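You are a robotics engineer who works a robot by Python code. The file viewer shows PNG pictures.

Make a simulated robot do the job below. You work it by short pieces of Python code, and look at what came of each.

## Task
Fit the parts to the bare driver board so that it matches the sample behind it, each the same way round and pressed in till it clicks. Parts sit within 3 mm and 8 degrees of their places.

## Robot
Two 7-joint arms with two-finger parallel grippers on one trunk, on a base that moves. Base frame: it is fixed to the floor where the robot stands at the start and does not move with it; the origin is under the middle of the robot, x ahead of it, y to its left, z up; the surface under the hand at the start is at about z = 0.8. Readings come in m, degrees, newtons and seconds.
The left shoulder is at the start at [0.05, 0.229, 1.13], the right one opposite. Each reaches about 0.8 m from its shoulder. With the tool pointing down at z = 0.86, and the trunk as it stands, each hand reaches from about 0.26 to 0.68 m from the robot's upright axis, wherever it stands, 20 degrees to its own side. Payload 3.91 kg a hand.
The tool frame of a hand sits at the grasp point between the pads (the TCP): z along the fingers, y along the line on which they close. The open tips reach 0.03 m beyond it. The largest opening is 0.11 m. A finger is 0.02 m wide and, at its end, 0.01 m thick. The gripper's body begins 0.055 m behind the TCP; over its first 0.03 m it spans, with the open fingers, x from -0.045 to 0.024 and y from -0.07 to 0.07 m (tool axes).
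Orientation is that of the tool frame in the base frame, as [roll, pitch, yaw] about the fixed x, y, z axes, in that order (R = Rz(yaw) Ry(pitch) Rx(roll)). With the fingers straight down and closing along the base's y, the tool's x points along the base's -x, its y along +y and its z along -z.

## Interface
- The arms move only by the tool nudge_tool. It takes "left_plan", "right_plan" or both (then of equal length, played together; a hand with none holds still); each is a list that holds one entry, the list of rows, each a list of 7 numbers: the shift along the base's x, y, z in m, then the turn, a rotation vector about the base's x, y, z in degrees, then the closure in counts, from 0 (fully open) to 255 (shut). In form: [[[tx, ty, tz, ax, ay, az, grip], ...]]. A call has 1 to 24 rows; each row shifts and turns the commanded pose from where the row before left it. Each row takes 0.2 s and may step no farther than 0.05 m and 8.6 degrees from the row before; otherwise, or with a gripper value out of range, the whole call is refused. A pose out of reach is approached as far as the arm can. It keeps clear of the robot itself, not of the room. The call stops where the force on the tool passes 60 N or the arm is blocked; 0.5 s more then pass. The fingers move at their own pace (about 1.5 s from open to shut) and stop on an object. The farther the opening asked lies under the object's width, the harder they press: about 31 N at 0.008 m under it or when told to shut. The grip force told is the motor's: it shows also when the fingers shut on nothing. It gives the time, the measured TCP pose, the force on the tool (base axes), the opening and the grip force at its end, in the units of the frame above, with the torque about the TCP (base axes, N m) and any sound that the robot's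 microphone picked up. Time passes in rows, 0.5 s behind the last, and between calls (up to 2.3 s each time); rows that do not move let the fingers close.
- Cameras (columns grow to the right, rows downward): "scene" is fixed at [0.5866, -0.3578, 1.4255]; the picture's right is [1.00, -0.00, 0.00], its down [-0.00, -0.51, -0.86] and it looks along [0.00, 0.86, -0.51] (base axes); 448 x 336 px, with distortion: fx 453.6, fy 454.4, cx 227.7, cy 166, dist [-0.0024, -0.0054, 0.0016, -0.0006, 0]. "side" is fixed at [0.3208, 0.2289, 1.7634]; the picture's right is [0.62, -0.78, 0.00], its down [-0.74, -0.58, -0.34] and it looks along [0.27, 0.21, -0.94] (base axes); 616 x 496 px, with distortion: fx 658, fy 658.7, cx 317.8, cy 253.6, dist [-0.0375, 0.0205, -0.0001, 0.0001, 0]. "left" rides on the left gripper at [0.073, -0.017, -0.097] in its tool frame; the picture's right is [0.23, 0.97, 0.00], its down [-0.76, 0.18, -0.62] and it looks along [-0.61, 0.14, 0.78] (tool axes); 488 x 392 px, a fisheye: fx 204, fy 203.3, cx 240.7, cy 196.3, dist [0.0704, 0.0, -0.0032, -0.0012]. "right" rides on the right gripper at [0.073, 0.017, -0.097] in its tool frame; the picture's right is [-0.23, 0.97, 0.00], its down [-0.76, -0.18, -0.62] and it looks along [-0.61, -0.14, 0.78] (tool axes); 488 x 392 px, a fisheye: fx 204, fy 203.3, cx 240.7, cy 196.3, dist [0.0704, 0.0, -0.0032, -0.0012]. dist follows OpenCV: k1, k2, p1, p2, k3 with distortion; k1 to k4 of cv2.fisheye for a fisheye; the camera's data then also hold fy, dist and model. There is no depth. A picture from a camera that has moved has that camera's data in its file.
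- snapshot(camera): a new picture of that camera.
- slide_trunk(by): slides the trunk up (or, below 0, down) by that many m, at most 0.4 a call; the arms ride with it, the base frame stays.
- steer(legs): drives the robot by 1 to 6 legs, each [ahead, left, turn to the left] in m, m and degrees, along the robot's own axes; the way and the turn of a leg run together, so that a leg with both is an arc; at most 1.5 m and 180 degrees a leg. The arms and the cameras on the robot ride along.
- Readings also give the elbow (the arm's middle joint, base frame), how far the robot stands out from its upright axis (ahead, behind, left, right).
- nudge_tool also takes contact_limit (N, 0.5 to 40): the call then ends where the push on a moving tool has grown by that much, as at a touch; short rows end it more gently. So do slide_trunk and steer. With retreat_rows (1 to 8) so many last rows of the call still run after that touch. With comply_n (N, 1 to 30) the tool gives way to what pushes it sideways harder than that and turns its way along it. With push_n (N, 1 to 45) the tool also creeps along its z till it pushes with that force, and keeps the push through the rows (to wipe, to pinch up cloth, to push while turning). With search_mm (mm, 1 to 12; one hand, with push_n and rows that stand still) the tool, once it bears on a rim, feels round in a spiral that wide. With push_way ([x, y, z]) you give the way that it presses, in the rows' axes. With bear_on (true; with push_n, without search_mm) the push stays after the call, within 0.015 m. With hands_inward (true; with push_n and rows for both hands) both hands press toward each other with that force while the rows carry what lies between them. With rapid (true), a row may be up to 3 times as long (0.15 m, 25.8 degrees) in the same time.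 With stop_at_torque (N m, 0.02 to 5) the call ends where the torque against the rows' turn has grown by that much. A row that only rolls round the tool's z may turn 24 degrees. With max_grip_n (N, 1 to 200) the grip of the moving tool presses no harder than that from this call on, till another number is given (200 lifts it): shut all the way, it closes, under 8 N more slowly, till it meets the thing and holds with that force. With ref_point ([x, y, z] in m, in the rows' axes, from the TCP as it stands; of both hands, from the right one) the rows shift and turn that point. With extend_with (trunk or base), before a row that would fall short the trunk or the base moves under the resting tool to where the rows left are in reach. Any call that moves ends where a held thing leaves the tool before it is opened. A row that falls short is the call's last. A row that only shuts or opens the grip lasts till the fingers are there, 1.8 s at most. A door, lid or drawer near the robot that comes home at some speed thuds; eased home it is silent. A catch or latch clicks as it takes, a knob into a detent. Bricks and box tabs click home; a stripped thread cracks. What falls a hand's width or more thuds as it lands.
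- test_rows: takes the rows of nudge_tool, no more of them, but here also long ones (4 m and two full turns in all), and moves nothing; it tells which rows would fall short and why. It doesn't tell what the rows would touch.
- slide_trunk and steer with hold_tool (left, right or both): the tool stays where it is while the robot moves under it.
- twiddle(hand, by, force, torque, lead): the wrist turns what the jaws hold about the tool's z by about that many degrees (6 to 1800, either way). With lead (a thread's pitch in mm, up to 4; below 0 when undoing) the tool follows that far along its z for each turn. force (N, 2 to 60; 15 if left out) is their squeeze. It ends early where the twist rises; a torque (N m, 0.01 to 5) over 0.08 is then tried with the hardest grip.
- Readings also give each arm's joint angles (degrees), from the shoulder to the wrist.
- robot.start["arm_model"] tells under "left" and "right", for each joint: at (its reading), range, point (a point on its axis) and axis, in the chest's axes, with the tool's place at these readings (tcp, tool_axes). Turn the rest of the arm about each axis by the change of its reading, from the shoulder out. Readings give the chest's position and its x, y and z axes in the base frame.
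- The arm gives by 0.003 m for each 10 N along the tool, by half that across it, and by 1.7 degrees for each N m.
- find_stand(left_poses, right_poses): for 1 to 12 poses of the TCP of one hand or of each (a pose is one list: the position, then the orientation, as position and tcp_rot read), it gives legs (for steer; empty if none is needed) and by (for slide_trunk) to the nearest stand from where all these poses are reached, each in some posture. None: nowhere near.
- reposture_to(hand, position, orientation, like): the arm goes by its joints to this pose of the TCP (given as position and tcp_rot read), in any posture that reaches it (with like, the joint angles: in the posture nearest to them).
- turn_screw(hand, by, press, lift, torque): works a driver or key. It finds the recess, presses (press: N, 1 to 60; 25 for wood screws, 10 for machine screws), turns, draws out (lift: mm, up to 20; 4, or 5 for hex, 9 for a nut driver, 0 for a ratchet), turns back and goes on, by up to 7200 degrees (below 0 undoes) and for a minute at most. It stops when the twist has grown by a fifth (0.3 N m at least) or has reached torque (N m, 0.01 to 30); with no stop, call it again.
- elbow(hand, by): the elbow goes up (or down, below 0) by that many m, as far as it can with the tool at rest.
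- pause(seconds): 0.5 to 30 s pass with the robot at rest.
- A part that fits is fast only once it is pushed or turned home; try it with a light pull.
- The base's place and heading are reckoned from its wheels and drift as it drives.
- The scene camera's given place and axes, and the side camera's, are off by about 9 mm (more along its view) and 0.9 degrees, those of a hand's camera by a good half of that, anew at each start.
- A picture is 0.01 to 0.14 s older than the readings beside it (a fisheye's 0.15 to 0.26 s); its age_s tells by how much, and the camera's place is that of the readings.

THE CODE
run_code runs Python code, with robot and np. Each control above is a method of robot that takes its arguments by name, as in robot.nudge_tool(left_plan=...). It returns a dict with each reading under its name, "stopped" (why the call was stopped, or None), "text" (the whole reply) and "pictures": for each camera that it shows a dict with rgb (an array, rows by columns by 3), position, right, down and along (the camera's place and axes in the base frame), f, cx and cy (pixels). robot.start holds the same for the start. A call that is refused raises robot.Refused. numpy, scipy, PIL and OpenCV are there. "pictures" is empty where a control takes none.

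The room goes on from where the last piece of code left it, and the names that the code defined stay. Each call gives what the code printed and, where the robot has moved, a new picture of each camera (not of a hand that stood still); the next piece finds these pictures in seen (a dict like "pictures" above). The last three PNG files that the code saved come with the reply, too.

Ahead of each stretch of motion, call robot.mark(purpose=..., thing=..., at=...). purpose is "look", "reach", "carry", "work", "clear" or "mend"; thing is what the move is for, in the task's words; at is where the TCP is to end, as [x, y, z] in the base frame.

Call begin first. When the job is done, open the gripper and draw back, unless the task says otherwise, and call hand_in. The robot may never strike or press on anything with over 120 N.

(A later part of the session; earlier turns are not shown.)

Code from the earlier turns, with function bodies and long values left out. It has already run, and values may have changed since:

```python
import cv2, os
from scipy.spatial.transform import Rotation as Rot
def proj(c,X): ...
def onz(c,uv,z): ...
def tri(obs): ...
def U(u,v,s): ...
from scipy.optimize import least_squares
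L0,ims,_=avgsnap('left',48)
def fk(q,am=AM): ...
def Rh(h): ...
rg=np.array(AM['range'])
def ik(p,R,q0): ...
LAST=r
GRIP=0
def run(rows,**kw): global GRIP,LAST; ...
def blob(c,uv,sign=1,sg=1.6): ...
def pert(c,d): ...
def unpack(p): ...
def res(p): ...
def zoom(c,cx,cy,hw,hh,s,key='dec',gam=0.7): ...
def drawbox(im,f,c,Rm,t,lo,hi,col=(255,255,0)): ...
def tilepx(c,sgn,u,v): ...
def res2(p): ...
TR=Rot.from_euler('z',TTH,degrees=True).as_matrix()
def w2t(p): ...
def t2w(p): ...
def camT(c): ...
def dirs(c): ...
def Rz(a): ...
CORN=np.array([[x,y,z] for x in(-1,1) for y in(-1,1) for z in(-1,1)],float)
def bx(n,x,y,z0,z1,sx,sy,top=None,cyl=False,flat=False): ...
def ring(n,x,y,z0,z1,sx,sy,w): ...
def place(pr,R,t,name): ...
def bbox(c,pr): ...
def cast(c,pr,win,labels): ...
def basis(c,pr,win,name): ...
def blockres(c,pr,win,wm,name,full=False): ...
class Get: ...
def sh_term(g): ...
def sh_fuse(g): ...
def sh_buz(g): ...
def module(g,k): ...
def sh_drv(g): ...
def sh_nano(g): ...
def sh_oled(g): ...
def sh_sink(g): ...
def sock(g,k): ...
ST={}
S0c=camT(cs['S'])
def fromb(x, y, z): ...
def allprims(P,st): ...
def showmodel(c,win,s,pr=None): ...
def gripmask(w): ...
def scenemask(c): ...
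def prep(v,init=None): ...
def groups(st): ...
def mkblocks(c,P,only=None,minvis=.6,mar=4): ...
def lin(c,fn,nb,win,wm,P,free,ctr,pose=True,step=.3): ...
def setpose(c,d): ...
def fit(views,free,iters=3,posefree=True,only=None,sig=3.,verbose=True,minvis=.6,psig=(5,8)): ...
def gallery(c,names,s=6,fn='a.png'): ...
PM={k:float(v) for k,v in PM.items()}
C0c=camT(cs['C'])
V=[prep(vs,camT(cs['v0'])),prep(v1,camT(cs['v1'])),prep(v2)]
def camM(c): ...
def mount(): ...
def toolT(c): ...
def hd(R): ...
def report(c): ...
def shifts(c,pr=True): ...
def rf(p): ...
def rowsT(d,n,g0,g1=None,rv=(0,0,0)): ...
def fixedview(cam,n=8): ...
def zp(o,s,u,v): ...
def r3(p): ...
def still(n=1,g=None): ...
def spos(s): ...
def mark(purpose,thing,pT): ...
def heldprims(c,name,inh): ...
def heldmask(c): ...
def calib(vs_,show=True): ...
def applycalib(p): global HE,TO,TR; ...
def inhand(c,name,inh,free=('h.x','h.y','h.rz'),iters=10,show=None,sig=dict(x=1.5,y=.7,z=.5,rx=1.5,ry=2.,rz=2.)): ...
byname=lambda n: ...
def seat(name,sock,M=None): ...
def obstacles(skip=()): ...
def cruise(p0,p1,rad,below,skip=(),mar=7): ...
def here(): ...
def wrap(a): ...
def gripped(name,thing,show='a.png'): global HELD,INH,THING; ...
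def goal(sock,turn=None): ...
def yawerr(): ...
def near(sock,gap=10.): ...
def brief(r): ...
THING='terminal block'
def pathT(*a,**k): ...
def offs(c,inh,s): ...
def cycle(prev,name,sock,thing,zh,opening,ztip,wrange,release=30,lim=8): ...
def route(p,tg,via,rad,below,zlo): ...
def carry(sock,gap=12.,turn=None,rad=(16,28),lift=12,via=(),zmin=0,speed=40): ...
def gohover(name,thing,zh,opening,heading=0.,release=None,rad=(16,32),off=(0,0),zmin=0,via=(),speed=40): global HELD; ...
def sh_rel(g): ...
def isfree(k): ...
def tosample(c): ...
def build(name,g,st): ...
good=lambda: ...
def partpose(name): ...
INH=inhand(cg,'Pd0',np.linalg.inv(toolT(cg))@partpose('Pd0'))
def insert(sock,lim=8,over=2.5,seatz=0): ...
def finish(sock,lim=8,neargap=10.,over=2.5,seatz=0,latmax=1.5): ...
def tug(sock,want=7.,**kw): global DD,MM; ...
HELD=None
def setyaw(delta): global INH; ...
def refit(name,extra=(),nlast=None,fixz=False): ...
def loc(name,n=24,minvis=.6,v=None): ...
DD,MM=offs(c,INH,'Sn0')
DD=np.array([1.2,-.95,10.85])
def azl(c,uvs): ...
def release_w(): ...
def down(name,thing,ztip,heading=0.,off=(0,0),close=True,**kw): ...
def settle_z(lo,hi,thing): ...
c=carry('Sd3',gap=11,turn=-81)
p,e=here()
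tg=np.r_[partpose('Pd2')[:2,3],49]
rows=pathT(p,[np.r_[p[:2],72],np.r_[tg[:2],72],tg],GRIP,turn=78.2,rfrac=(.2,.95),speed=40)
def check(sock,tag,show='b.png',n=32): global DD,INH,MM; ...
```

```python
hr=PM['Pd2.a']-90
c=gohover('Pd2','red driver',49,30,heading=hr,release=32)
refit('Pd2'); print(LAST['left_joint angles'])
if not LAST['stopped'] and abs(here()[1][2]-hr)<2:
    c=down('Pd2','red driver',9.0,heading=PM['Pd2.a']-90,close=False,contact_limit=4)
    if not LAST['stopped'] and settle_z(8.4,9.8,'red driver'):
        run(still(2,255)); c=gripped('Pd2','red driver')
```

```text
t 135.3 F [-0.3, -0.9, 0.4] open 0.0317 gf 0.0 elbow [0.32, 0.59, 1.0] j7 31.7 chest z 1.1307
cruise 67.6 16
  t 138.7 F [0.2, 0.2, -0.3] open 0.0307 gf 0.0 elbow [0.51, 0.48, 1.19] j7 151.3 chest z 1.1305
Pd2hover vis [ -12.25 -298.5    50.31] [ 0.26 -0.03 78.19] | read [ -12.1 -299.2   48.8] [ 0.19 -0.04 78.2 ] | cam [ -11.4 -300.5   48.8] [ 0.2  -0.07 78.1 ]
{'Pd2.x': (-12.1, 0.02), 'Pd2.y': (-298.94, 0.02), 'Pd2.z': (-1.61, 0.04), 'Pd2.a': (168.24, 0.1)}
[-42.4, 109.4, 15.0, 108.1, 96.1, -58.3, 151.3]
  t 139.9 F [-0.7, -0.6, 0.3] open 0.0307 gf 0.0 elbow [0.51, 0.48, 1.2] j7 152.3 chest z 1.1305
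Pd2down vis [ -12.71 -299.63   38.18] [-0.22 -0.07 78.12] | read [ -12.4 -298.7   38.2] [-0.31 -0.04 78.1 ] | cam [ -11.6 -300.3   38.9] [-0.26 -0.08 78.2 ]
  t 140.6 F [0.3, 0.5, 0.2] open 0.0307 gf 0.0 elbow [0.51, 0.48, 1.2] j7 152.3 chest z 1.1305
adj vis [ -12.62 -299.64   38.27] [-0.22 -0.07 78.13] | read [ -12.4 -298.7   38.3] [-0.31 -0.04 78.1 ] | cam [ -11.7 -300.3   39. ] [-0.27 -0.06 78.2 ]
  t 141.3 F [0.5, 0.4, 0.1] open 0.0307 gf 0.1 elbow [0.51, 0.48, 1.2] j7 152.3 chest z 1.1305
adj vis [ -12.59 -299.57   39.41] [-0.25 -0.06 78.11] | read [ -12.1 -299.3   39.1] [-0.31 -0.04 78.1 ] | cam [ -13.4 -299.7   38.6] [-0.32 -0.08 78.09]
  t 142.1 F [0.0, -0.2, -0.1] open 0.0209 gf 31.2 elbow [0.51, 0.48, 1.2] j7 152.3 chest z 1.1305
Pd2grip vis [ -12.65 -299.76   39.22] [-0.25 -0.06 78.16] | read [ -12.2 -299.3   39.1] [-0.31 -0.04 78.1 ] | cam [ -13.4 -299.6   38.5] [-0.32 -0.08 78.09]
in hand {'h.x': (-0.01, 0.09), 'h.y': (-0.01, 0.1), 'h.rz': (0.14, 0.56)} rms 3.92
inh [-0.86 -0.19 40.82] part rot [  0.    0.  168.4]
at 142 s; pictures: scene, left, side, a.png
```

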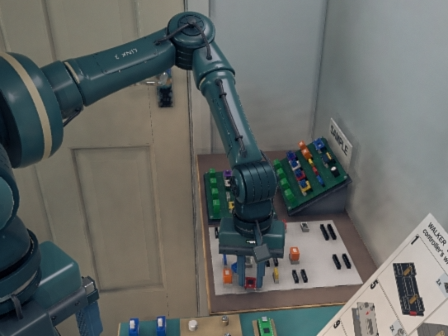

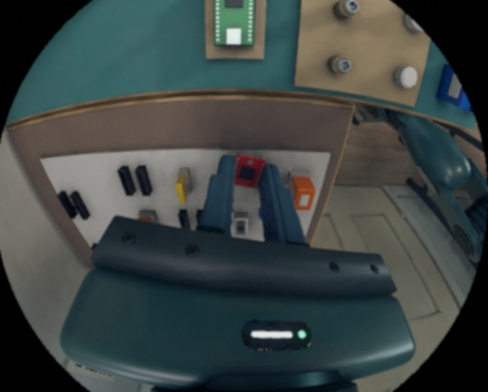

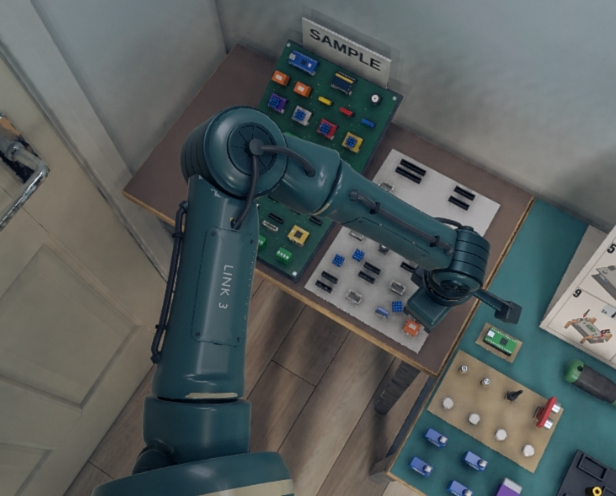

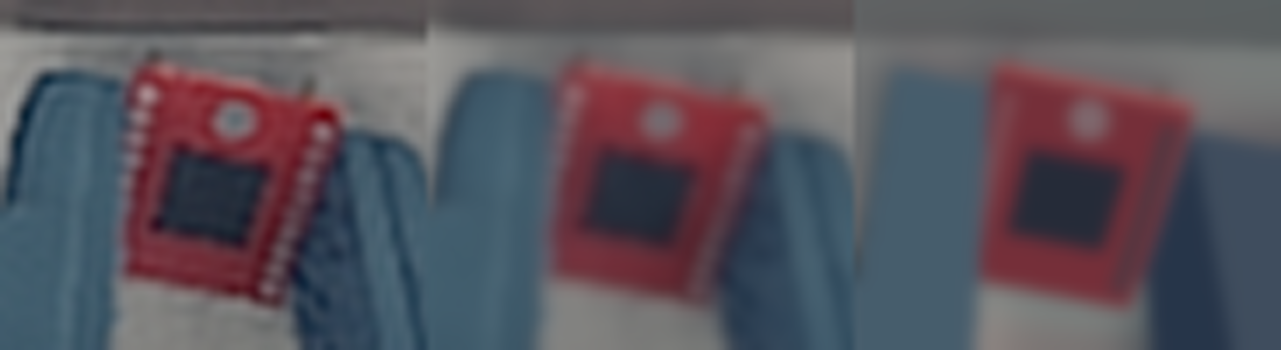

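```python
p,e=here(); G=goal('Sd2'); tg=G[:3,3]+[0,0,11.5]; t=wrap(hd(G[:3,:3])[2]-e[2]); print(t)
ST[HELD]='hand'; wps,zc=route(p,tg,(),(26,26),INH[2,3],tg[2]+2)
rows=pathT(p,wps,255,turn=t,rfrac=(.06,.97),speed=40); print(zc,len(rows),max(np.linalg.norm(r_[3:6]) for r_ in rows))
tr_=robot.test_rows(left_plan=[rows])['text']; print(tr_)
if 'every row' in tr_ and t<0:
    mark('carry',THING,tg); run(rows); LAST=robot.pause(seconds=.5); c=check('Sd2','over'); print(LAST['left_joint angles'])
```

```text
-168.37763009902096
72.90383833478401 24 8.04479838026859
every row is in reach
  t 147.3 F [0.2, 0.5, -0.2] open 0.0209 gf 30.5 elbow [0.3, 0.6, 1.02] j7 -65.5 chest z 1.1289
Pd2over vis [-15.98 -21.11  62.46] [ -0.34  -0.02 -90.08] | read [-17.3 -21.4  63.6] [ -0.14   0.15 -90.1 ] | cam [-16.5 -22.8  63.2] [ -0.21   0.07 -90.06]
slip px [ 0.52 -1.27] 0.63
in hand {'h.x': (0.24, 0.07), 'h.y': (-0.31, 0.1)} rms 4.82
part-socket [ 0.83  1.51 10.71] rot [0.04 0.09 0.14] inh [-0.86 -0.19 40.82]
[-55.0, 49.7, 65.6, 104.5, 69.8, -98.8, -65.4]
at 148 s; pictures: scene, left, side, b.png
```

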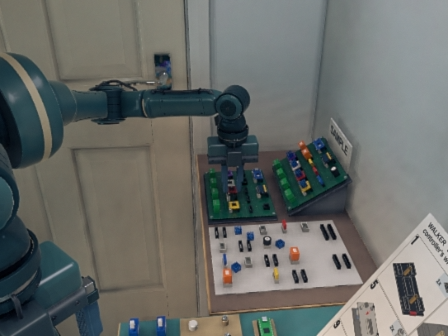

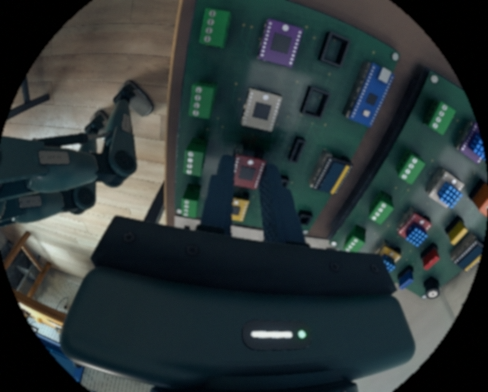

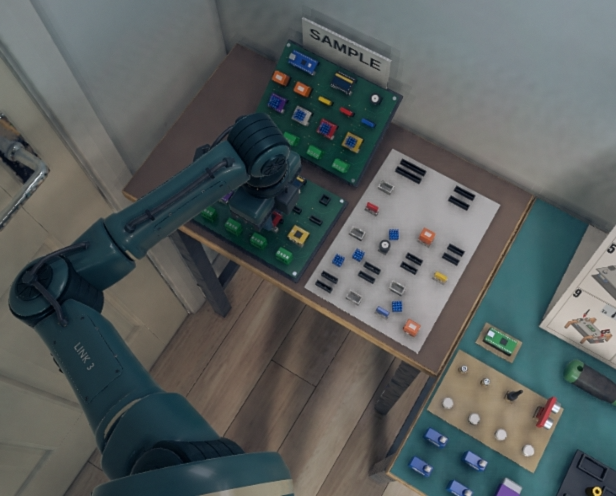

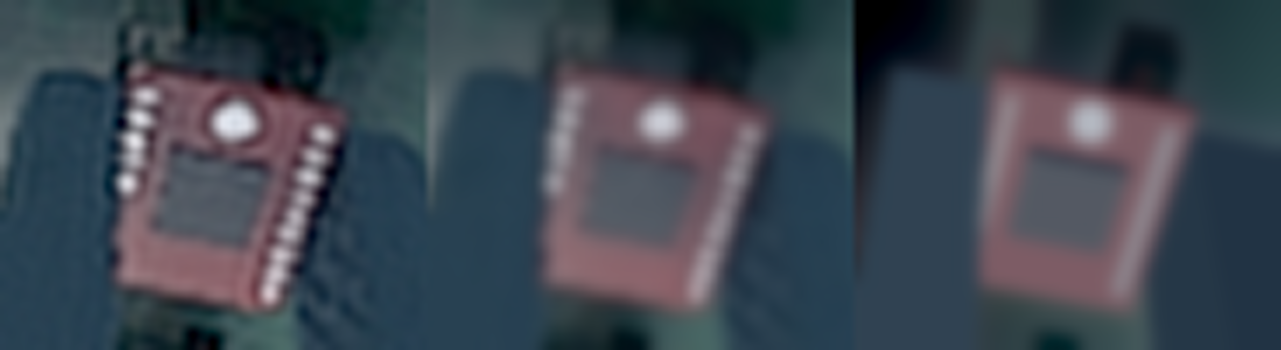

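```python
def check(sock,tag,show='b.png',n=32):
    global INH,DD,MM
    c=loc(HELD+tag,n); I=inhand(c,HELD,INH,free=('h.x','h.y'),show=show)
    if np.linalg.norm(I[:3,3]-INH[:3,3])>.7: print('SHIFTED in the fingers'); INH=I
    DD,MM=offs(c,INH,sock); return c
def near(sock,gap=10.):
    e=yawerr(); mv=np.array([-DD[0],-DD[1],gap-DD[2]]); mark('carry',THING,here()[0]+mv)
    run(rowsT([mv[0],mv[1],mv[2]*.6],1,255,rv=(0,0,-e[2]))+rowsT([0,0,mv[2]*.4],1,255)+still(2)); return check(sock,'near')
print(finish('Sd2',lim=18,neargap=8.5,over=5.5,seatz=.5,latmax=1.3))
```

```text
t 148.6 F [0.4, 0.2, -0.9] open 0.0209 gf 31.2 elbow [0.3, 0.6, 1.01] j7 -65.1 chest z 1.1289
Pd2near vis [-16.88 -22.74  60.62] [ -0.3    0.04 -90.04] | read [-17.6 -23.1  61.6] [ -0.14   0.15 -90.1 ] | cam [-18.2 -22.2  62.3] [ -0.21   0.21 -90.08]
in hand {'h.x': (0.25, 0.07), 'h.y': (-0.29, 0.1)} rms 4.89
part-socket [-0.04 -0.08  8.87] rot [0.11 0.05 0.18] inh [-0.86 -0.19 40.82]
  t 150.4 F [-2.3, 1.2, 11.2] open 0.0209 gf 31.2 elbow [0.3, 0.6, 1.0] j7 -66.4 chest z 1.1306
   | heard: snap
Pd2in vis [-16.56 -22.97  52.94] [ -0.2    0.23 -90.02] | read [-18.1 -22.4  52.7] [ -0.03   0.35 -89.9 ] | cam [-17.4 -25.1  54.4] [ -0.03   0.4  -89.94]
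in hand {'h.x': (0.3, 0.07), 'h.y': (-0.25, 0.1)} rms 4.69
part-socket [ 0.34 -0.18  1.18] rot [ 0.29 -0.05  0.2 ] inh [-0.86 -0.19 40.82]
  t 151.5 F [0.1, 2.5, -4.3] open 0.0209 gf 30.8 elbow [0.3, 0.59, 1.0] j7 -66.3 chest z 1.131
Pd2pull vis [-16.46 -22.96  52.13] [ -0.37   0.19 -89.92] | read [-18.  -22.4  52.7] [ -0.13   0.35 -89.9 ] | cam [-17.3 -25.1  54.4] [ -0.2    0.36 -89.88]
part-socket [ 0.33 -0.2   0.37] rot [0.25 0.12 0.29] inh [-0.86 -0.19 40.82]
True
at 152 s; pictures: scene, left, side, b.png
```

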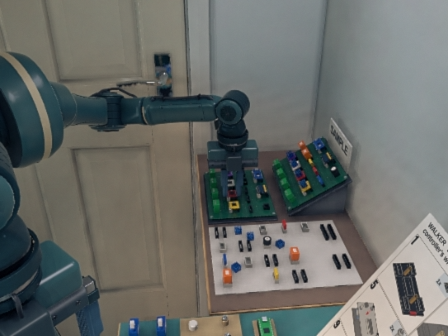

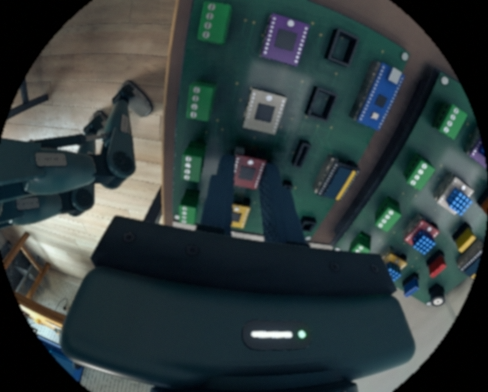

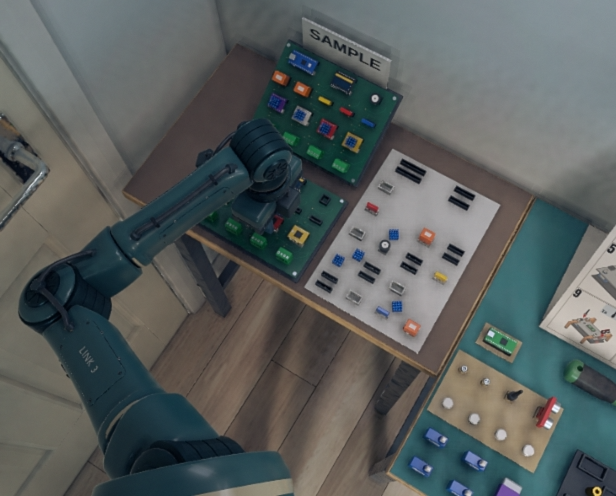

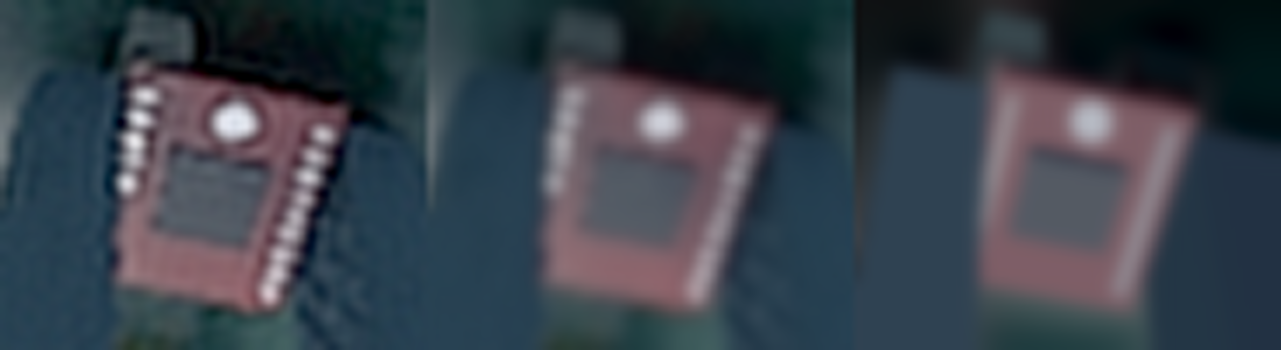

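```python
seat('Pd2','Sd2'); PM['Pd2.dz']=.5
def T2w(p): return t2w(p)
print('lever (side cam, z 1.03):',[t2w(x).round(3) for x in onz(S0c,[U(97,343,2),U(50,400,2),U(3,450,2)],225)])
print('lever end',t2w(tri([(camT(L0),U(1148,510,2.5)),(C0c,(117,86))])[0]))
print('elbow outline',[t2w(x).round(3) for x in onz(S0c,[(20,298),(30,275),(55,262)],200)],LAST['left_elbow'])
ch=np.array(LAST['chest position']); cR=np.array(LAST['chest axes']).T
def ikw(pT,heading,q0):
    return ik(cR.T@(t2w(pT)-ch),cR.T@TR@Rh(heading),np.array(q0,float))
def selfmotion(pT,heading,q0):
    q,e=ikw(pT,heading,q0); out=[]
    for ez in(0.92,1.0,1.08,1.16,1.24):
        pw=cR.T@(t2w(pT)-ch); Rw=cR.T@TR@Rh(heading)
        def f(x):
            a,b,P_=fk(x); return np.r_[(a-pw)*1000,Rot.from_matrix(b@Rw.T).as_rotvec()*300,(P_[3][2]+ch[2]-ez)*100]
        s=least_squares(f,np.clip(q,rg[:,0]+3,rg[:,1]-3),bounds=(rg[:,0]+2,rg[:,1]-2)); print(np.round(s.x),(cR@fk(s.x)[2][3]+ch).round(3),round(np.linalg.norm(s.fun[:6]),1))
for pT in([20,78,60],[-17,69,60]): print(pT); selfmotion(pT,0,LAST['left_joint angles'])
```

```text
lever (side cam, z 1.03): [array([0.413, 0.725, 1.025]), array([0.368, 0.72 , 1.025]), array([0.327, 0.719, 1.025])]
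lever end [0.2995 0.7239 1.0156]
elbow outline [array([0.274, 0.647, 1.   ]), array([0.302, 0.658, 1.   ]), array([0.333, 0.646, 1.   ])] [0.2985, 0.5948, 0.9994]
[20, 78, 60]
[ -26.   46.   72.   82.   42. -113.   -7.] [0.343 0.552 0.947] 0.3
[ -46.   51.   70.   82.   62. -102.    2.] [0.32  0.593 1.   ] 0.0
[-64.  55.  71.  82.  75. -90.   7.] [0.314 0.614 1.053] 0.1
[-64.  55.  71.  82.  75. -90.   7.] [0.314 0.614 1.053] 0.5
[-64.  55.  71.  82.  75. -90.   7.] [0.315 0.614 1.053] 0.9
[-17, 69, 60]
[ -34.   41.   74.   93.   49. -113.   -2.] [0.302 0.563 0.945] 0.3
[ -52.   45.   73.   93.   64. -101.    6.] [0.282 0.6   1.   ] 0.0
[-64.  48.  73.  93.  73. -93.  10.] [0.278 0.616 1.04 ] 0.2
[-64.  48.  73.  92.  73. -93.  10.] [0.278 0.616 1.04 ] 0.5
[-64.  48.  73.  92.  73. -93.  10.] [0.279 0.616 1.04 ] 0.8
at 152 s; pictures: none, as the robot has not moved
```

```python
def polyd(a,b):
    if cv2.intersectConvexConvex(a.astype(np.float32),b.astype(np.float32))[0]>0: return -1.
    def pd(P,Q):
        A_=Q; B_=np.roll(Q,-1,0); d=B_-A_; t=np.clip(((P[:,None]-A_)*d).sum(2)/((d*d).sum(1)+1e-9),0,1); return np.linalg.norm(P[:,None]-(A_+t[...,None]*d),axis=2).min()
    return min(pd(a,b),pd(b,a))
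def room(xy,heading,opening,ztip,skip):
    R2=Rz(heading)[:2,:2]; best=(99,'')
    for n,pr in allprims(PM,ST).items():
        if n in skip or n in('mat',): continue
        for p in pr:
            Vv=p['c']+(CORN*p['h'])@p['R'].T
            if np.hypot(*(p['c'][:2]-xy))>130: continue
            hull=cv2.convexHull(Vv[:,:2].astype(np.float32))[:,0].astype(float)
            for (hw,th_,z0) in((10,11,ztip-2),(12,17,ztip+21)):
                if Vv[:,2].max()<z0: continue
                for s in(-1,1):
                    F=xy+np.array([[-hw,s*opening/2],[hw,s*opening/2],[hw,s*(opening/2+th_)],[-hw,s*(opening/2+th_)]])@R2.T
                    F=cv2.convexHull(F.astype(np.float32))[:,0].astype(float); best=min(best,(round(polyd(F,hull),1),n))
    return best
for k in('Pk0','Pk1','Pk2','Pk3'): refit(k,fixz=True,nlast=30)
for k in('Pk0','Pk1'): print(k,room(partpose(k)[:2,3],PM[k+'.a']-90,20,5,[k]))
for k in('Pk2','Pk3'): print(k,[(o,room(partpose(k)[:2,3]+o*Rz(PM[k+'.a'])[:2,0],PM[k+'.a'],19,5,[k])) for o in(0,2,4,5)])
if room(partpose('Pk1')[:2,3],PM['Pk1.a']-90,20,5,['Pk1'])[0]>2:
    c=gohover('Pk1','heat sink',48,20.5,heading=PM['Pk1.a']-90,release=28,rad=(30,16))
    refit('Pk1',fixz=True,nlast=12); gallery(c,['Pk1','Pk0'],9,'a.png')
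```

```text
{'Pk0.x': (-15.9, 0.03), 'Pk0.y': (-140.43, 0.04), 'Pk0.a': (1.8, 0.23)}
{'Pk1.x': (7.25, 0.02), 'Pk1.y': (-162.56, 0.03), 'Pk1.a': (0.52, 0.2)}
{'Pk2.x': (-33.19, 0.04), 'Pk2.y': (-252.46, 0.03), 'Pk2.a': (33.26, 0.28)}
{'Pk3.x': (64.57, 0.03), 'Pk3.y': (-192.53, 0.03), 'Pk3.a': (31.26, 0.2)}
Pk0 (np.float64(5.2), 'Hd2')
Pk1 (np.float64(3.3), 'Ht2')
Pk2 [(0, (-1.0, 'Hf2')), (2, (-1.0, 'Hf2')), (4, (np.float64(0.9), 'Hf2')), (5, (np.float64(1.7), 'Hf2'))]
Pk3 [(0, (np.float64(0.7), 'Pz0')), (2, (np.float64(2.7), 'Pz0')), (4, (np.float64(4.7), 'Pz0')), (5, (np.float64(5.7), 'Pz0'))]
  t 152.5 F [0.6, -0.3, 0.5] open 0.0278 gf 0.0 elbow [0.3, 0.6, 1.0] j7 -66.4 chest z 1.1311
cruise 66.9 10
  t 154.6 F [0.1, -0.1, 0.6] open 0.0205 gf 0.0 elbow [0.39, 0.58, 1.03] j7 -41.0 chest z 1.1315
Pk1hover vis [   6.05 -164.52   50.1 ] [ -0.38   0.03 -89.48] | read [   6.  -164.    49.8] [ -0.33   0.15 -89.5 ] | cam [   5.7 -164.7   50.9] [ -0.34   0.11 -89.47]
{'Pk1.x': (7.07, 0.09), 'Pk1.y': (-162.37, 0.08), 'Pk1.a': (0.71, 0.64)}
at 155 s; pictures: scene, left, side, a.png
```

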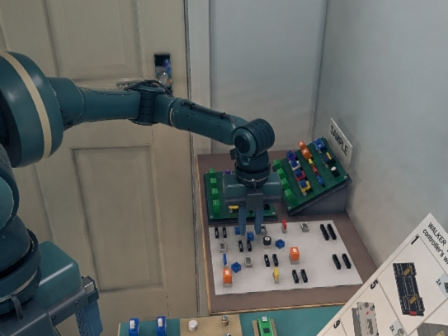

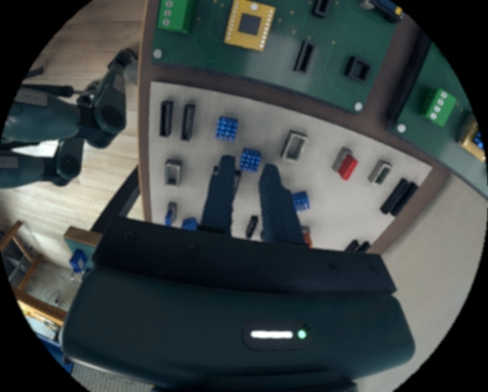

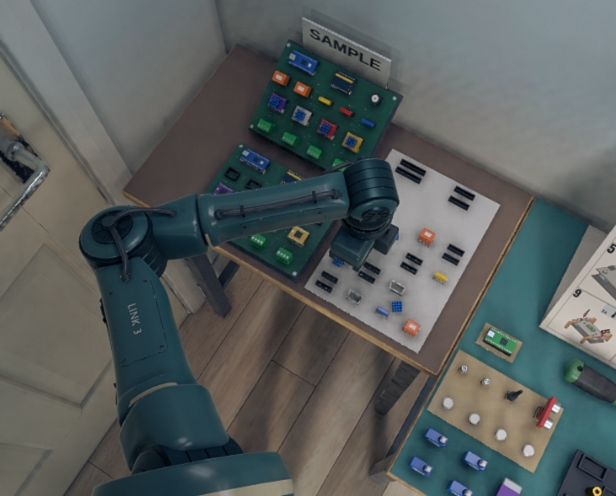

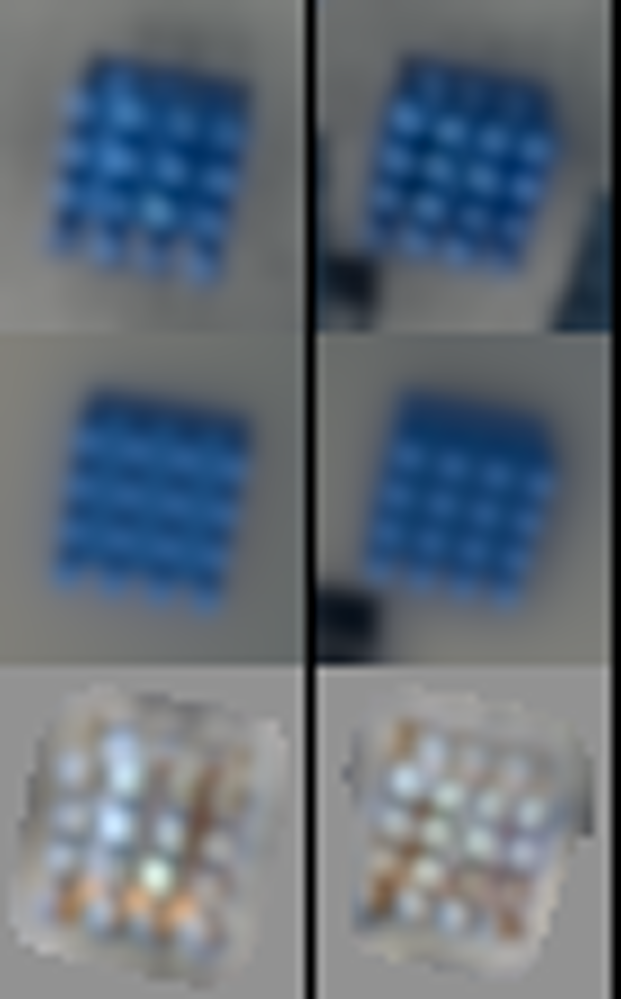

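```python
def audit(names,nlast=40,keys=('dx','dy','dz','da')):
    for n in names:
        vv=[x for x in V if x['st'].get(n,'')[0:1]=='S' and not x['name'].endswith(('in','pull'))][-nlast:]
        vv=[x for x in vv if mkblocks(x,PM,[ST[n]],.8)]
        if vv: print(n,len(vv),fit(vv,[n+'.'+k for k in keys],5,posefree=False,only=[ST[n]],sig=1.5,verbose=False,minvis=.8,tol=.04))
audit(['Pd0','Pd1','Pd2','Pd3','Pn0','Po0'],14)
c=down('Pk1','heat sink',5.5,heading=PM['Pk1.a']-90,contact_limit=4)
SEATK=13.7
if 11<LAST['left_opening']*1000<15: c=carry('Sd3',gap=SEATK+6,rad=(24,16))
```

```text
Pd0 5 {'Pd0.dx': (-0.4, 0.03), 'Pd0.dy': (0.09, 0.04), 'Pd0.dz': (0.85, 0.08), 'Pd0.da': (-0.23, 0.15)}
Pd1 5 {'Pd1.dx': (-0.0, 0.03), 'Pd1.dy': (0.1, 0.02), 'Pd1.dz': (0.6, 0.04), 'Pd1.da': (0.38, 0.13)}
Pn0 2 {'Pn0.dx': (-2.26, 0.15), 'Pn0.dy': (-0.17, 0.04), 'Pn0.dz': (4.45, 0.22), 'Pn0.da': (-0.12, 0.11)}
Po0 4 {'Po0.dx': (0.0, 0.02), 'Po0.dy': (0.17, 0.06), 'Po0.dz': (0.77, 0.06), 'Po0.da': (-1.38, 0.09)}
  t 156.4 F [0.3, -0.7, 0.1] open 0.0132 gf 31.2 elbow [0.39, 0.58, 1.03] j7 -41.8 chest z 1.1315
Pk1grip vis [   7.62 -161.29   35.44] [  0.22  -0.03 -89.5 ] | read [   6.8 -161.1   36.2] [  0.17   0.15 -89.5 ] | cam [   7.7 -161.8   36.5] [  0.14  -0.04 -89.39]
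in hand {'h.x': (0.3, 0.17), 'h.y': (0.26, 0.18), 'h.rz': (2.12, 1.12)} rms 3.9
inh [-0.8  -0.38 35.44] part rot [0.  0.  2.8]
cruise 68.1 8 turn -2.8
  t 158.1 F [-0.3, -0.5, 0.1] open 0.0132 gf 31.3 elbow [0.32, 0.59, 1.0] j7 -60.5 chest z 1.1315
Pk1over vis [-16.05 -66.48  64.88] [  0.03  -0.13 -92.31] | read [-15.9 -66.9  65.5] [ -0.05   0.05 -92.3 ] | cam [-16.7 -67.7  65.6] [  0.03   0.02 -92.3 ]
in hand {'h.x': (-0.37, 0.11), 'h.y': (-0.16, 0.1)} rms 3.53
part-socket [ 0.8   2.17 18.51] rot [-0.09  0.19  0.02] inh [-0.8  -0.38 35.44]
at 158 s; pictures: scene, left, side, a.png, b.png
```

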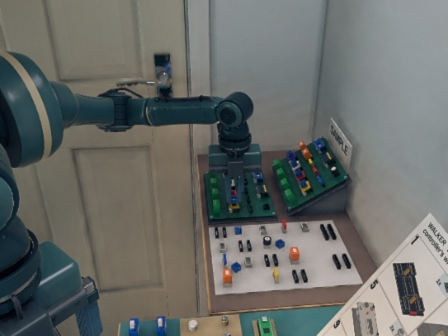

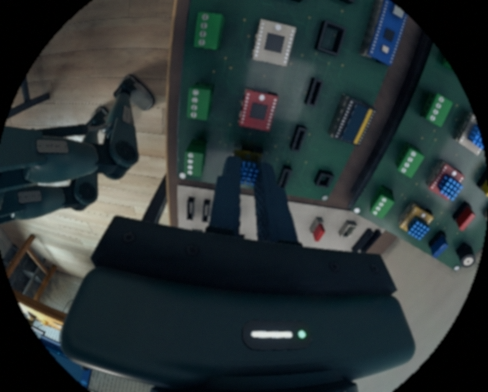

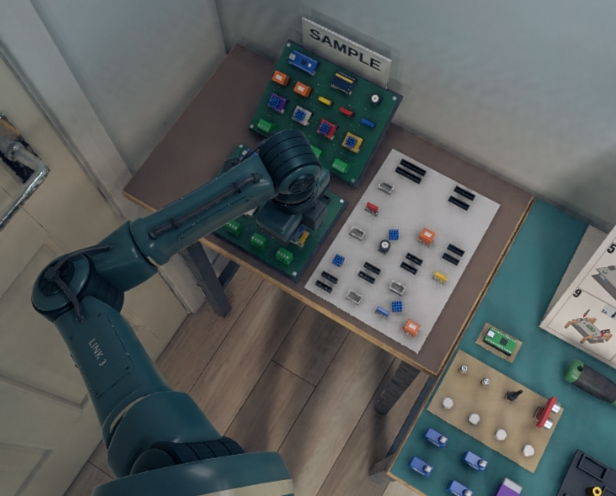

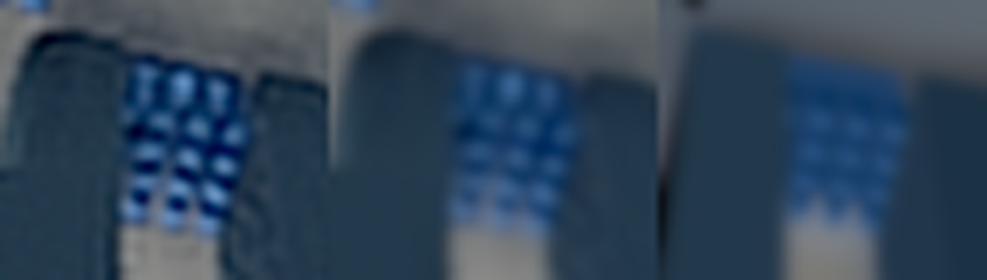

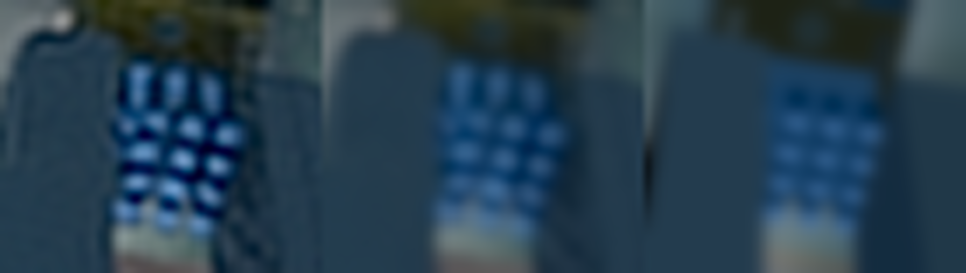

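```python
PM['Pn0.dx']=0.;PM['Pn0.dz']=.8;PM['n.sx']=20.2
_module=module
def module(g,k):
    pr,z=_module(g,k)
    if k=='n':
        for p in pr:
            if p['n'].startswith('pad'): p['c']=p['c']*[8.95/abs(p['c'][0]),1,1]
    return pr,z
def squarepads():
    global INH
    M=toolT(V[-1]); P_=M@INH; a=Rot.from_matrix(P_[:3,:3]).as_euler('xyz',degrees=True)[2]-hd(M[:3,:3])[2]; setyaw(-((a+45)%90-45))
_gripped=gripped
def gripped(name,thing,show='a.png'):
    c=_gripped(name,thing,show)
    if name[1] in 'krf': squarepads()
    elif name[1]=='z':
        setyaw(-Rot.from_matrix((toolT(c)@INH)[:3,:3]).as_euler('xyz',degrees=True)[2])
    return c
squarepads(); DD,MM=offs(V[-1],INH,'Sd3')
near('Sd3',SEATK+2.5)
if np.hypot(*DD[:2])<1.5: print(insert('Sd3',lim=12,over=4,seatz=SEATK))
```

```text
part-socket [ 0.8   2.17 18.51] rot [-0.09  0.19 -2.31] inh [-0.8  -0.38 35.44]
  t 159.0 F [-0.5, 0.1, 0.2] open 0.0132 gf 31.3 elbow [0.32, 0.59, 1.0] j7 -57.8 chest z 1.1315
Pk1near vis [-16.91 -69.62  62.69] [  0.08   0.09 -90.03] | read [-17.3 -69.2  62.4] [ -0.04   0.25 -90.1 ] | cam [-17.6 -69.3  63.1] [  0.05   0.23 -90.05]
in hand {'h.x': (-0.51, 0.11), 'h.y': (-0.01, 0.11)} rms 3.64
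part-socket [ 0.   -0.86 16.31] rot [ 0.13  0.14 -0.03] inh [-0.8  -0.38 35.44]
  t 160.2 F [0.7, 2.1, 7.7] open 0.0132 gf 30.8 elbow [0.32, 0.59, 1.0] j7 -58.0 chest z 1.1313
   | heard: snap
Pk1in vis [-16.91 -68.88  60.46] [  0.36   0.2  -90.05] | read [-16.9 -69.2  61.1] [  0.26   0.35 -90.1 ] | cam [-17.4 -69.9  61.4] [  0.3    0.33 -90.08]
in hand {'h.x': (-0.48, 0.11), 'h.y': (-0.17, 0.11)} rms 3.78
part-socket [ 0.16 -0.06 14.08] rot [ 0.24 -0.14 -0.05] inh [-0.8  -0.38 35.44]
True
at 160 s; pictures: scene, left, side, b.png
```

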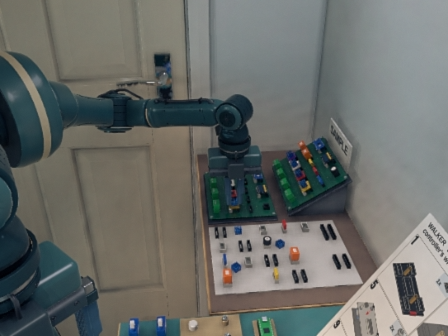

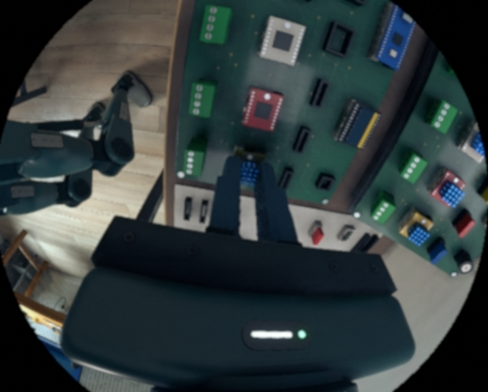

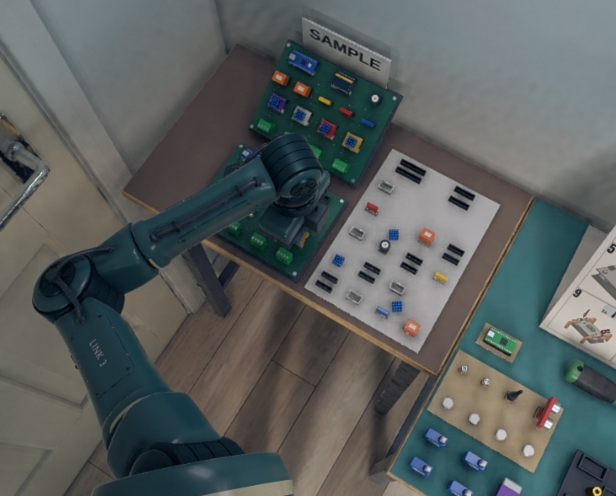

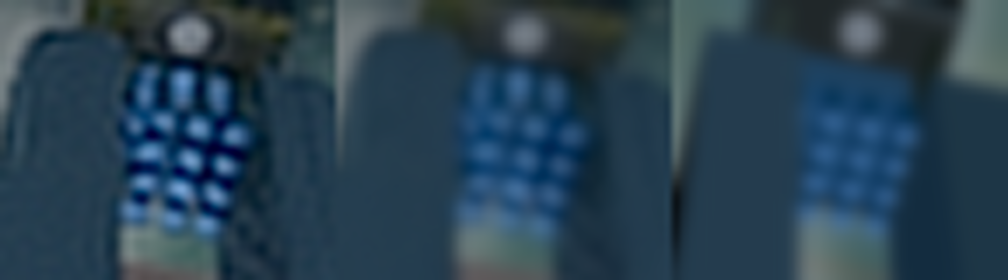

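```python
def tug(sock,want=7.,pull=3.,**kw):
    global DD,MM
    mark('work',THING,here()[0]); fz=LAST['left_contact_force'][2]
    if want and fz<want-3: run(rowsT([0,0,-(want-fz)/2.3],1,255)+still(2)); fz=LAST['left_contact_force'][2]
    run(rowsT([0,0,(fz+pull)/2.1],2,255)+still(3)); fz=LAST['left_contact_force'][2]
    c=loc(HELD+'pull',10); DD,MM=offs(c,INH,sock); V.pop()
    return fz
def seatk(name,sock):
    seat(name,sock); PM[name+'.dz']=14.0
SEATK=14.
fz=tug('Sd3',pull=2.5)
if fz<-.8 and DD[2]<SEATK+.7:
    seatk('Pk1','Sd3')
    c=gohover('Pk0','heat sink',48,20.5,heading=PM['Pk0.a']-90,release=20.5,rad=(26,14))
    c=down('Pk0','heat sink',5.5,heading=PM['Pk0.a']-90,contact_limit=4)
    if 11<LAST['left_opening']*1000<15:
        c=carry('Sd2',gap=SEATK+5,rad=(22,14))
        print(finish('Sd2',lim=12,neargap=SEATK+2.5,over=4,seatz=SEATK,latmax=1.8))
```

```text
t 161.3 F [0.5, 2.4, 0.3] open 0.0132 gf 31.0 elbow [0.32, 0.6, 1.0] j7 -57.9 chest z 1.1311
Pk1pull vis [-16.75 -68.87  60.54] [  0.14   0.19 -90.02] | read [-16.8 -69.2  61.1] [  0.07   0.25 -90.  ] | cam [-16.7 -71.8  61.1] [  0.12   0.29 -89.99]
part-socket [ 0.2  -0.05 14.16] rot [ 0.23  0.08 -0.02] inh [-0.8  -0.38 35.44]
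at 161 s; pictures: scene, side
```

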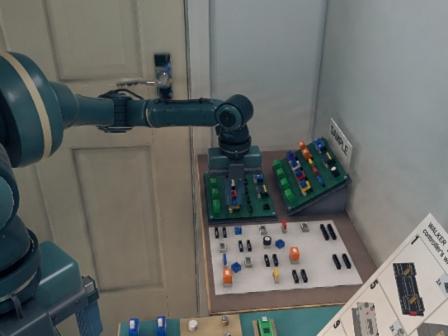

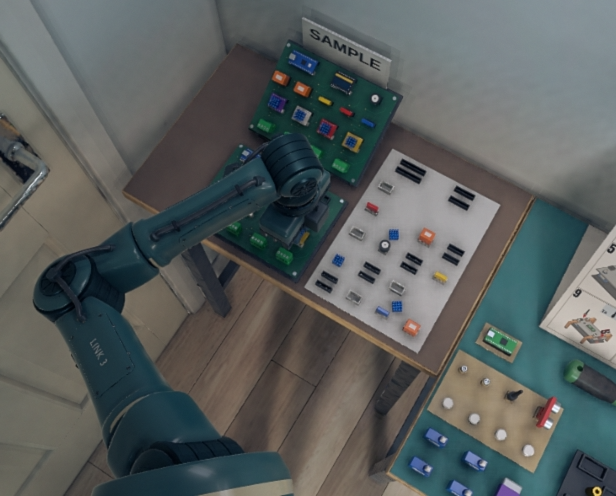

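```python
def tug(sock,want=7.,pull=3.5,**kw):
    global DD,MM
    mark('work',THING,here()[0]); fz=LAST['left_contact_force'][2]; z0=DD[2]
    if want and fz<want-3: run(rowsT([0,0,-(want-fz)/2.3],1,255)+still(2)); fz=LAST['left_contact_force'][2]
    for i in range(2):
        run(rowsT([0,0,(fz+pull)/(2.0 if i==0 else 2.4)],2,255)+still(3)); fz=LAST['left_contact_force'][2]
        c=loc(HELD+'pull',10); DD,MM=offs(c,INH,sock); V.pop()
        if fz<-1.2 or DD[2]>z0+.8: break
    return fz
fz=tug('Sd3',want=0,pull=2.8)
if fz<-1.2 and DD[2]<SEATK+.7:
    seatk('Pk1','Sd3')
    c=gohover('Pk0','heat sink',48,20.5,heading=PM['Pk0.a']-90,release=20.5,rad=(26,14))
    c=down('Pk0','heat sink',5.5,heading=PM['Pk0.a']-90,contact_limit=4)
    if 11<LAST['left_opening']*1000<15:
        c=carry('Sd2',gap=SEATK+5,rad=(22,14))
        print(finish('Sd2',lim=12,neargap=SEATK+2.5,over=4,seatz=SEATK,latmax=1.8))
```

```text
t 162.4 F [3.6, 2.0, -3.8] open 0.0132 gf 30.6 elbow [0.32, 0.59, 1.0] j7 -57.8 chest z 1.1314
Pk1pull vis [-16.9  -68.88  60.54] [  0.29   0.18 -90.01] | read [-16.9 -69.2  61.1] [  0.17   0.25 -90.  ] | cam [-17.2 -69.8  62.1] [  0.33   0.3  -89.98]
part-socket [ 0.14 -0.07 14.16] rot [ 0.22 -0.07 -0.01] inh [-0.8  -0.38 35.44]
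  t 163.4 F [-0.3, -0.7, -0.2] open 0.0206 gf 0.0 elbow [0.32, 0.59, 1.0] j7 -57.9 chest z 1.1325
cruise 74.5 8
  t 165.1 F [-0.1, 0.8, 0.6] open 0.0206 gf 0.1 elbow [0.36, 0.58, 1.01] j7 -42.8 chest z 1.1325
Pk0hover vis [ -16.77 -140.17   51.15] [  0.13  -0.07 -87.98] | read [ -18.  -140.2   50.8] [  0.07   0.15 -87.9 ] | cam [ -16.6 -140.5   50.4] [  0.13   0.13 -88.01]
  t 166.9 F [-0.4, 0.5, -0.4] open 0.0129 gf 31.4 elbow [0.35, 0.58, 1.0] j7 -43.3 chest z 1.1325
Pk0grip vis [ -15.84 -140.23   35.12] [  0.08  -0.15 -88.15] | read [ -16.9 -140.1   35.1] [  0.07   0.15 -88.1 ] | cam [ -16.3 -141.3   35.8] [ -0.02   0.09 -88.08]
in hand {'h.x': (-0.25, 0.16), 'h.y': (0.14, 0.16), 'h.rz': (-0.03, 1.11)} rms 4.05
inh [ 0.04 -0.36 35.12] part rot [0.  0.  1.8]
cruise 78.6 11 turn -1.9
  t 169.2 F [-0.1, 0.5, 0.0] open 0.0129 gf 30.6 elbow [0.3, 0.6, 1.0] j7 -66.5 chest z 1.1305
Pk0over vis [-16.58 -22.77  64.97] [ -0.05   0.03 -90.15] | read [-18.4 -24.4  65.4] [  0.16   0.25 -90.1 ] | cam [-17.3 -24.9  64.6] [  0.02   0.19 -90.1 ]
in hand {'h.x': (-0.44, 0.1), 'h.y': (-0.08, 0.09)} rms 3.69
part-socket [ 0.28  0.78 18.91] rot [ 0.18  0.13 -0.15] inh [ 0.04 -0.36 35.12]
  t 170.6 F [0.7, 3.5, 9.2] open 0.0129 gf 31.3 elbow [0.3, 0.6, 1.0] j7 -66.4 chest z 1.1318
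   | heard: snap
Pk0in vis [-16.82 -24.09  59.78] [  0.32   0.21 -90.09] | read [-18.7 -24.3  60.9] [  0.56   0.45 -90.1 ] | cam [-16.8 -25.2  60.7] [  0.42   0.41 -90.03]
in hand {'h.x': (-0.33, 0.1), 'h.y': (-0.06, 0.09)} rms 3.81
part-socket [ 0.26 -0.44 13.73] rot [ 0.36 -0.24 -0.09] inh [ 0.04 -0.36 35.12]
  t 171.7 F [1.5, 2.9, -3.8] open 0.0129 gf 31.1 elbow [0.3, 0.6, 1.0] j7 -66.4 chest z 1.1298
Pk0pull vis [-16.59 -24.07  59.97] [ -0.02   0.14 -90.09] | read [-18.4 -24.2  60.9] [  0.06   0.35 -90.1 ] | cam [-17.  -25.9  60.3] [  0.15   0.3  -90.03]
part-socket [ 0.28 -0.45 13.91] rot [ 0.29  0.1  -0.09] inh [ 0.04 -0.36 35.12]
True
at 172 s; pictures: scene, left, side, a.png, b.png
```

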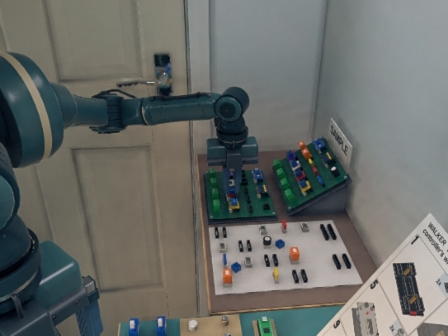

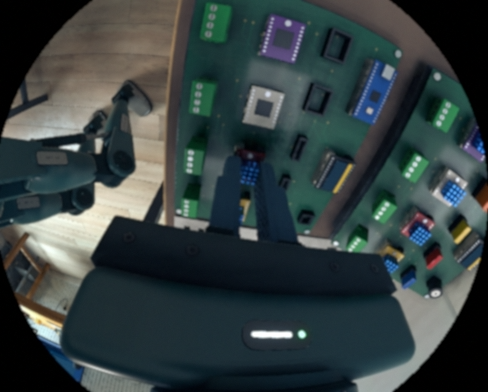

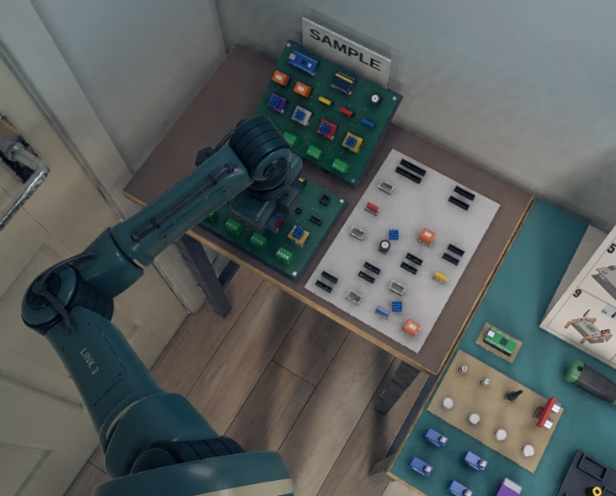

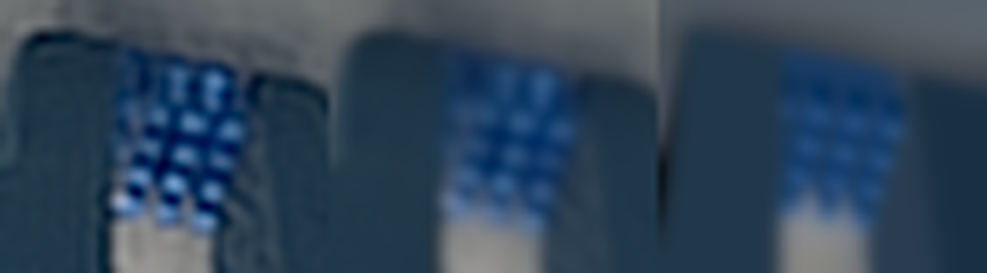

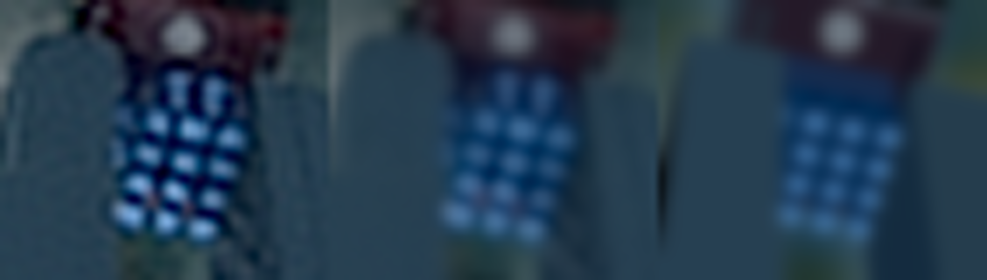

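```python
seatk('Pk0','Sd2')
print([(n,room(partpose(n)[:2,3],-90,14,13.5,[n,'H'+n[1:]])) for n in('Pf0','Pf1','Pf2')],[(s_,room(spos(s_)[:2],-90,14,24.5,[s_])) for s_ in('Sf0','Sf1','Sf2')])
c=gohover('Pf0','yellow fuse',57,14,heading=-90,release=20.5,rad=(26,14))
c=down('Pf0','yellow fuse',13.5,heading=-90,contact_limit=4)
if 3<LAST['left_opening']*1000<6.3: c=carry('Sf0',gap=12,rad=(20,15))
```

```text
[('Pf0', (np.float64(35.2), 'Pr1')), ('Pf1', (np.float64(30.7), 'Pk3')), ('Pf2', (-1.0, 'Pk2'))] [('Sf0', (np.float64(8.0), 'Po0')), ('Sf1', (np.float64(7.6), 'Po0')), ('Sf2', (np.float64(8.7), 'Pd3'))]
  t 172.7 F [0.5, 0.3, -0.2] open 0.021 gf 0.2 elbow [0.3, 0.6, 1.0] j7 -66.6 chest z 1.1299
cruise 73.8 14
  t 175.6 F [0.3, 0.1, 0.0] open 0.0134 gf 0.0 elbow [0.51, 0.48, 1.19] j7 -27.2 chest z 1.1316
Pf0hover vis [  36.47 -288.31   60.14] [ -0.13   0.   -90.1 ] | read [  34.7 -287.9   58.3] [ -0.14   0.05 -90.1 ] | cam [  36.5 -288.8   61.2] [ -0.14   0.06 -90.08]
  t 177.7 F [-0.4, 0.5, -0.7] open 0.0045 gf 30.9 elbow [0.51, 0.47, 1.19] j7 -27.9 chest z 1.1316
Pf0grip vis [  38.63 -284.97   42.4 ] [ -0.08  -0.03 -90.11] | read [  38.4 -284.8   43.3] [ -0.14   0.05 -90.1 ] | cam [  39.7 -285.4   42.6] [ -0.13   0.01 -90.07]
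in hand {'h.x': (-0.46, 0.38), 'h.y': (-0.27, 0.5), 'h.rz': (0.47, 1.8)} rms 2.97
inh [-1.35 -1.41 42.41] part rot [0.  0.  0.5]
  t 178.7 F [-0.1, 0.9, 0.2] open 0.0045 gf 31.3 elbow [0.51, 0.48, 1.19] j7 -27.8 chest z 1.1316
cruise 69.4 14 turn 0.1
  t 181.5 F [-0.1, 0.2, -0.1] open 0.0045 gf 31.2 elbow [0.33, 0.59, 1.01] j7 -72.5 chest z 1.1315
Pf0over vis [21.09 -0.29 66.24] [ -0.1    0.05 -90.17] | read [19.8 -0.9 67.7] [ -0.03   0.25 -90.  ] | cam [19.9 -2.4 68.3] [  0.03   0.18 -90.12]
in hand {'h.x': (0.79, 0.11), 'h.y': (0.46, 0.24)} rms 2.58
SHIFTED in the fingers
part-socket [ 0.51  1.13 12.9 ] rot [ 0.09  0.02 -0.17] inh [-0.89 -0.62 42.4 ]
at 182 s; pictures: scene, left, side, a.png, b.png
```

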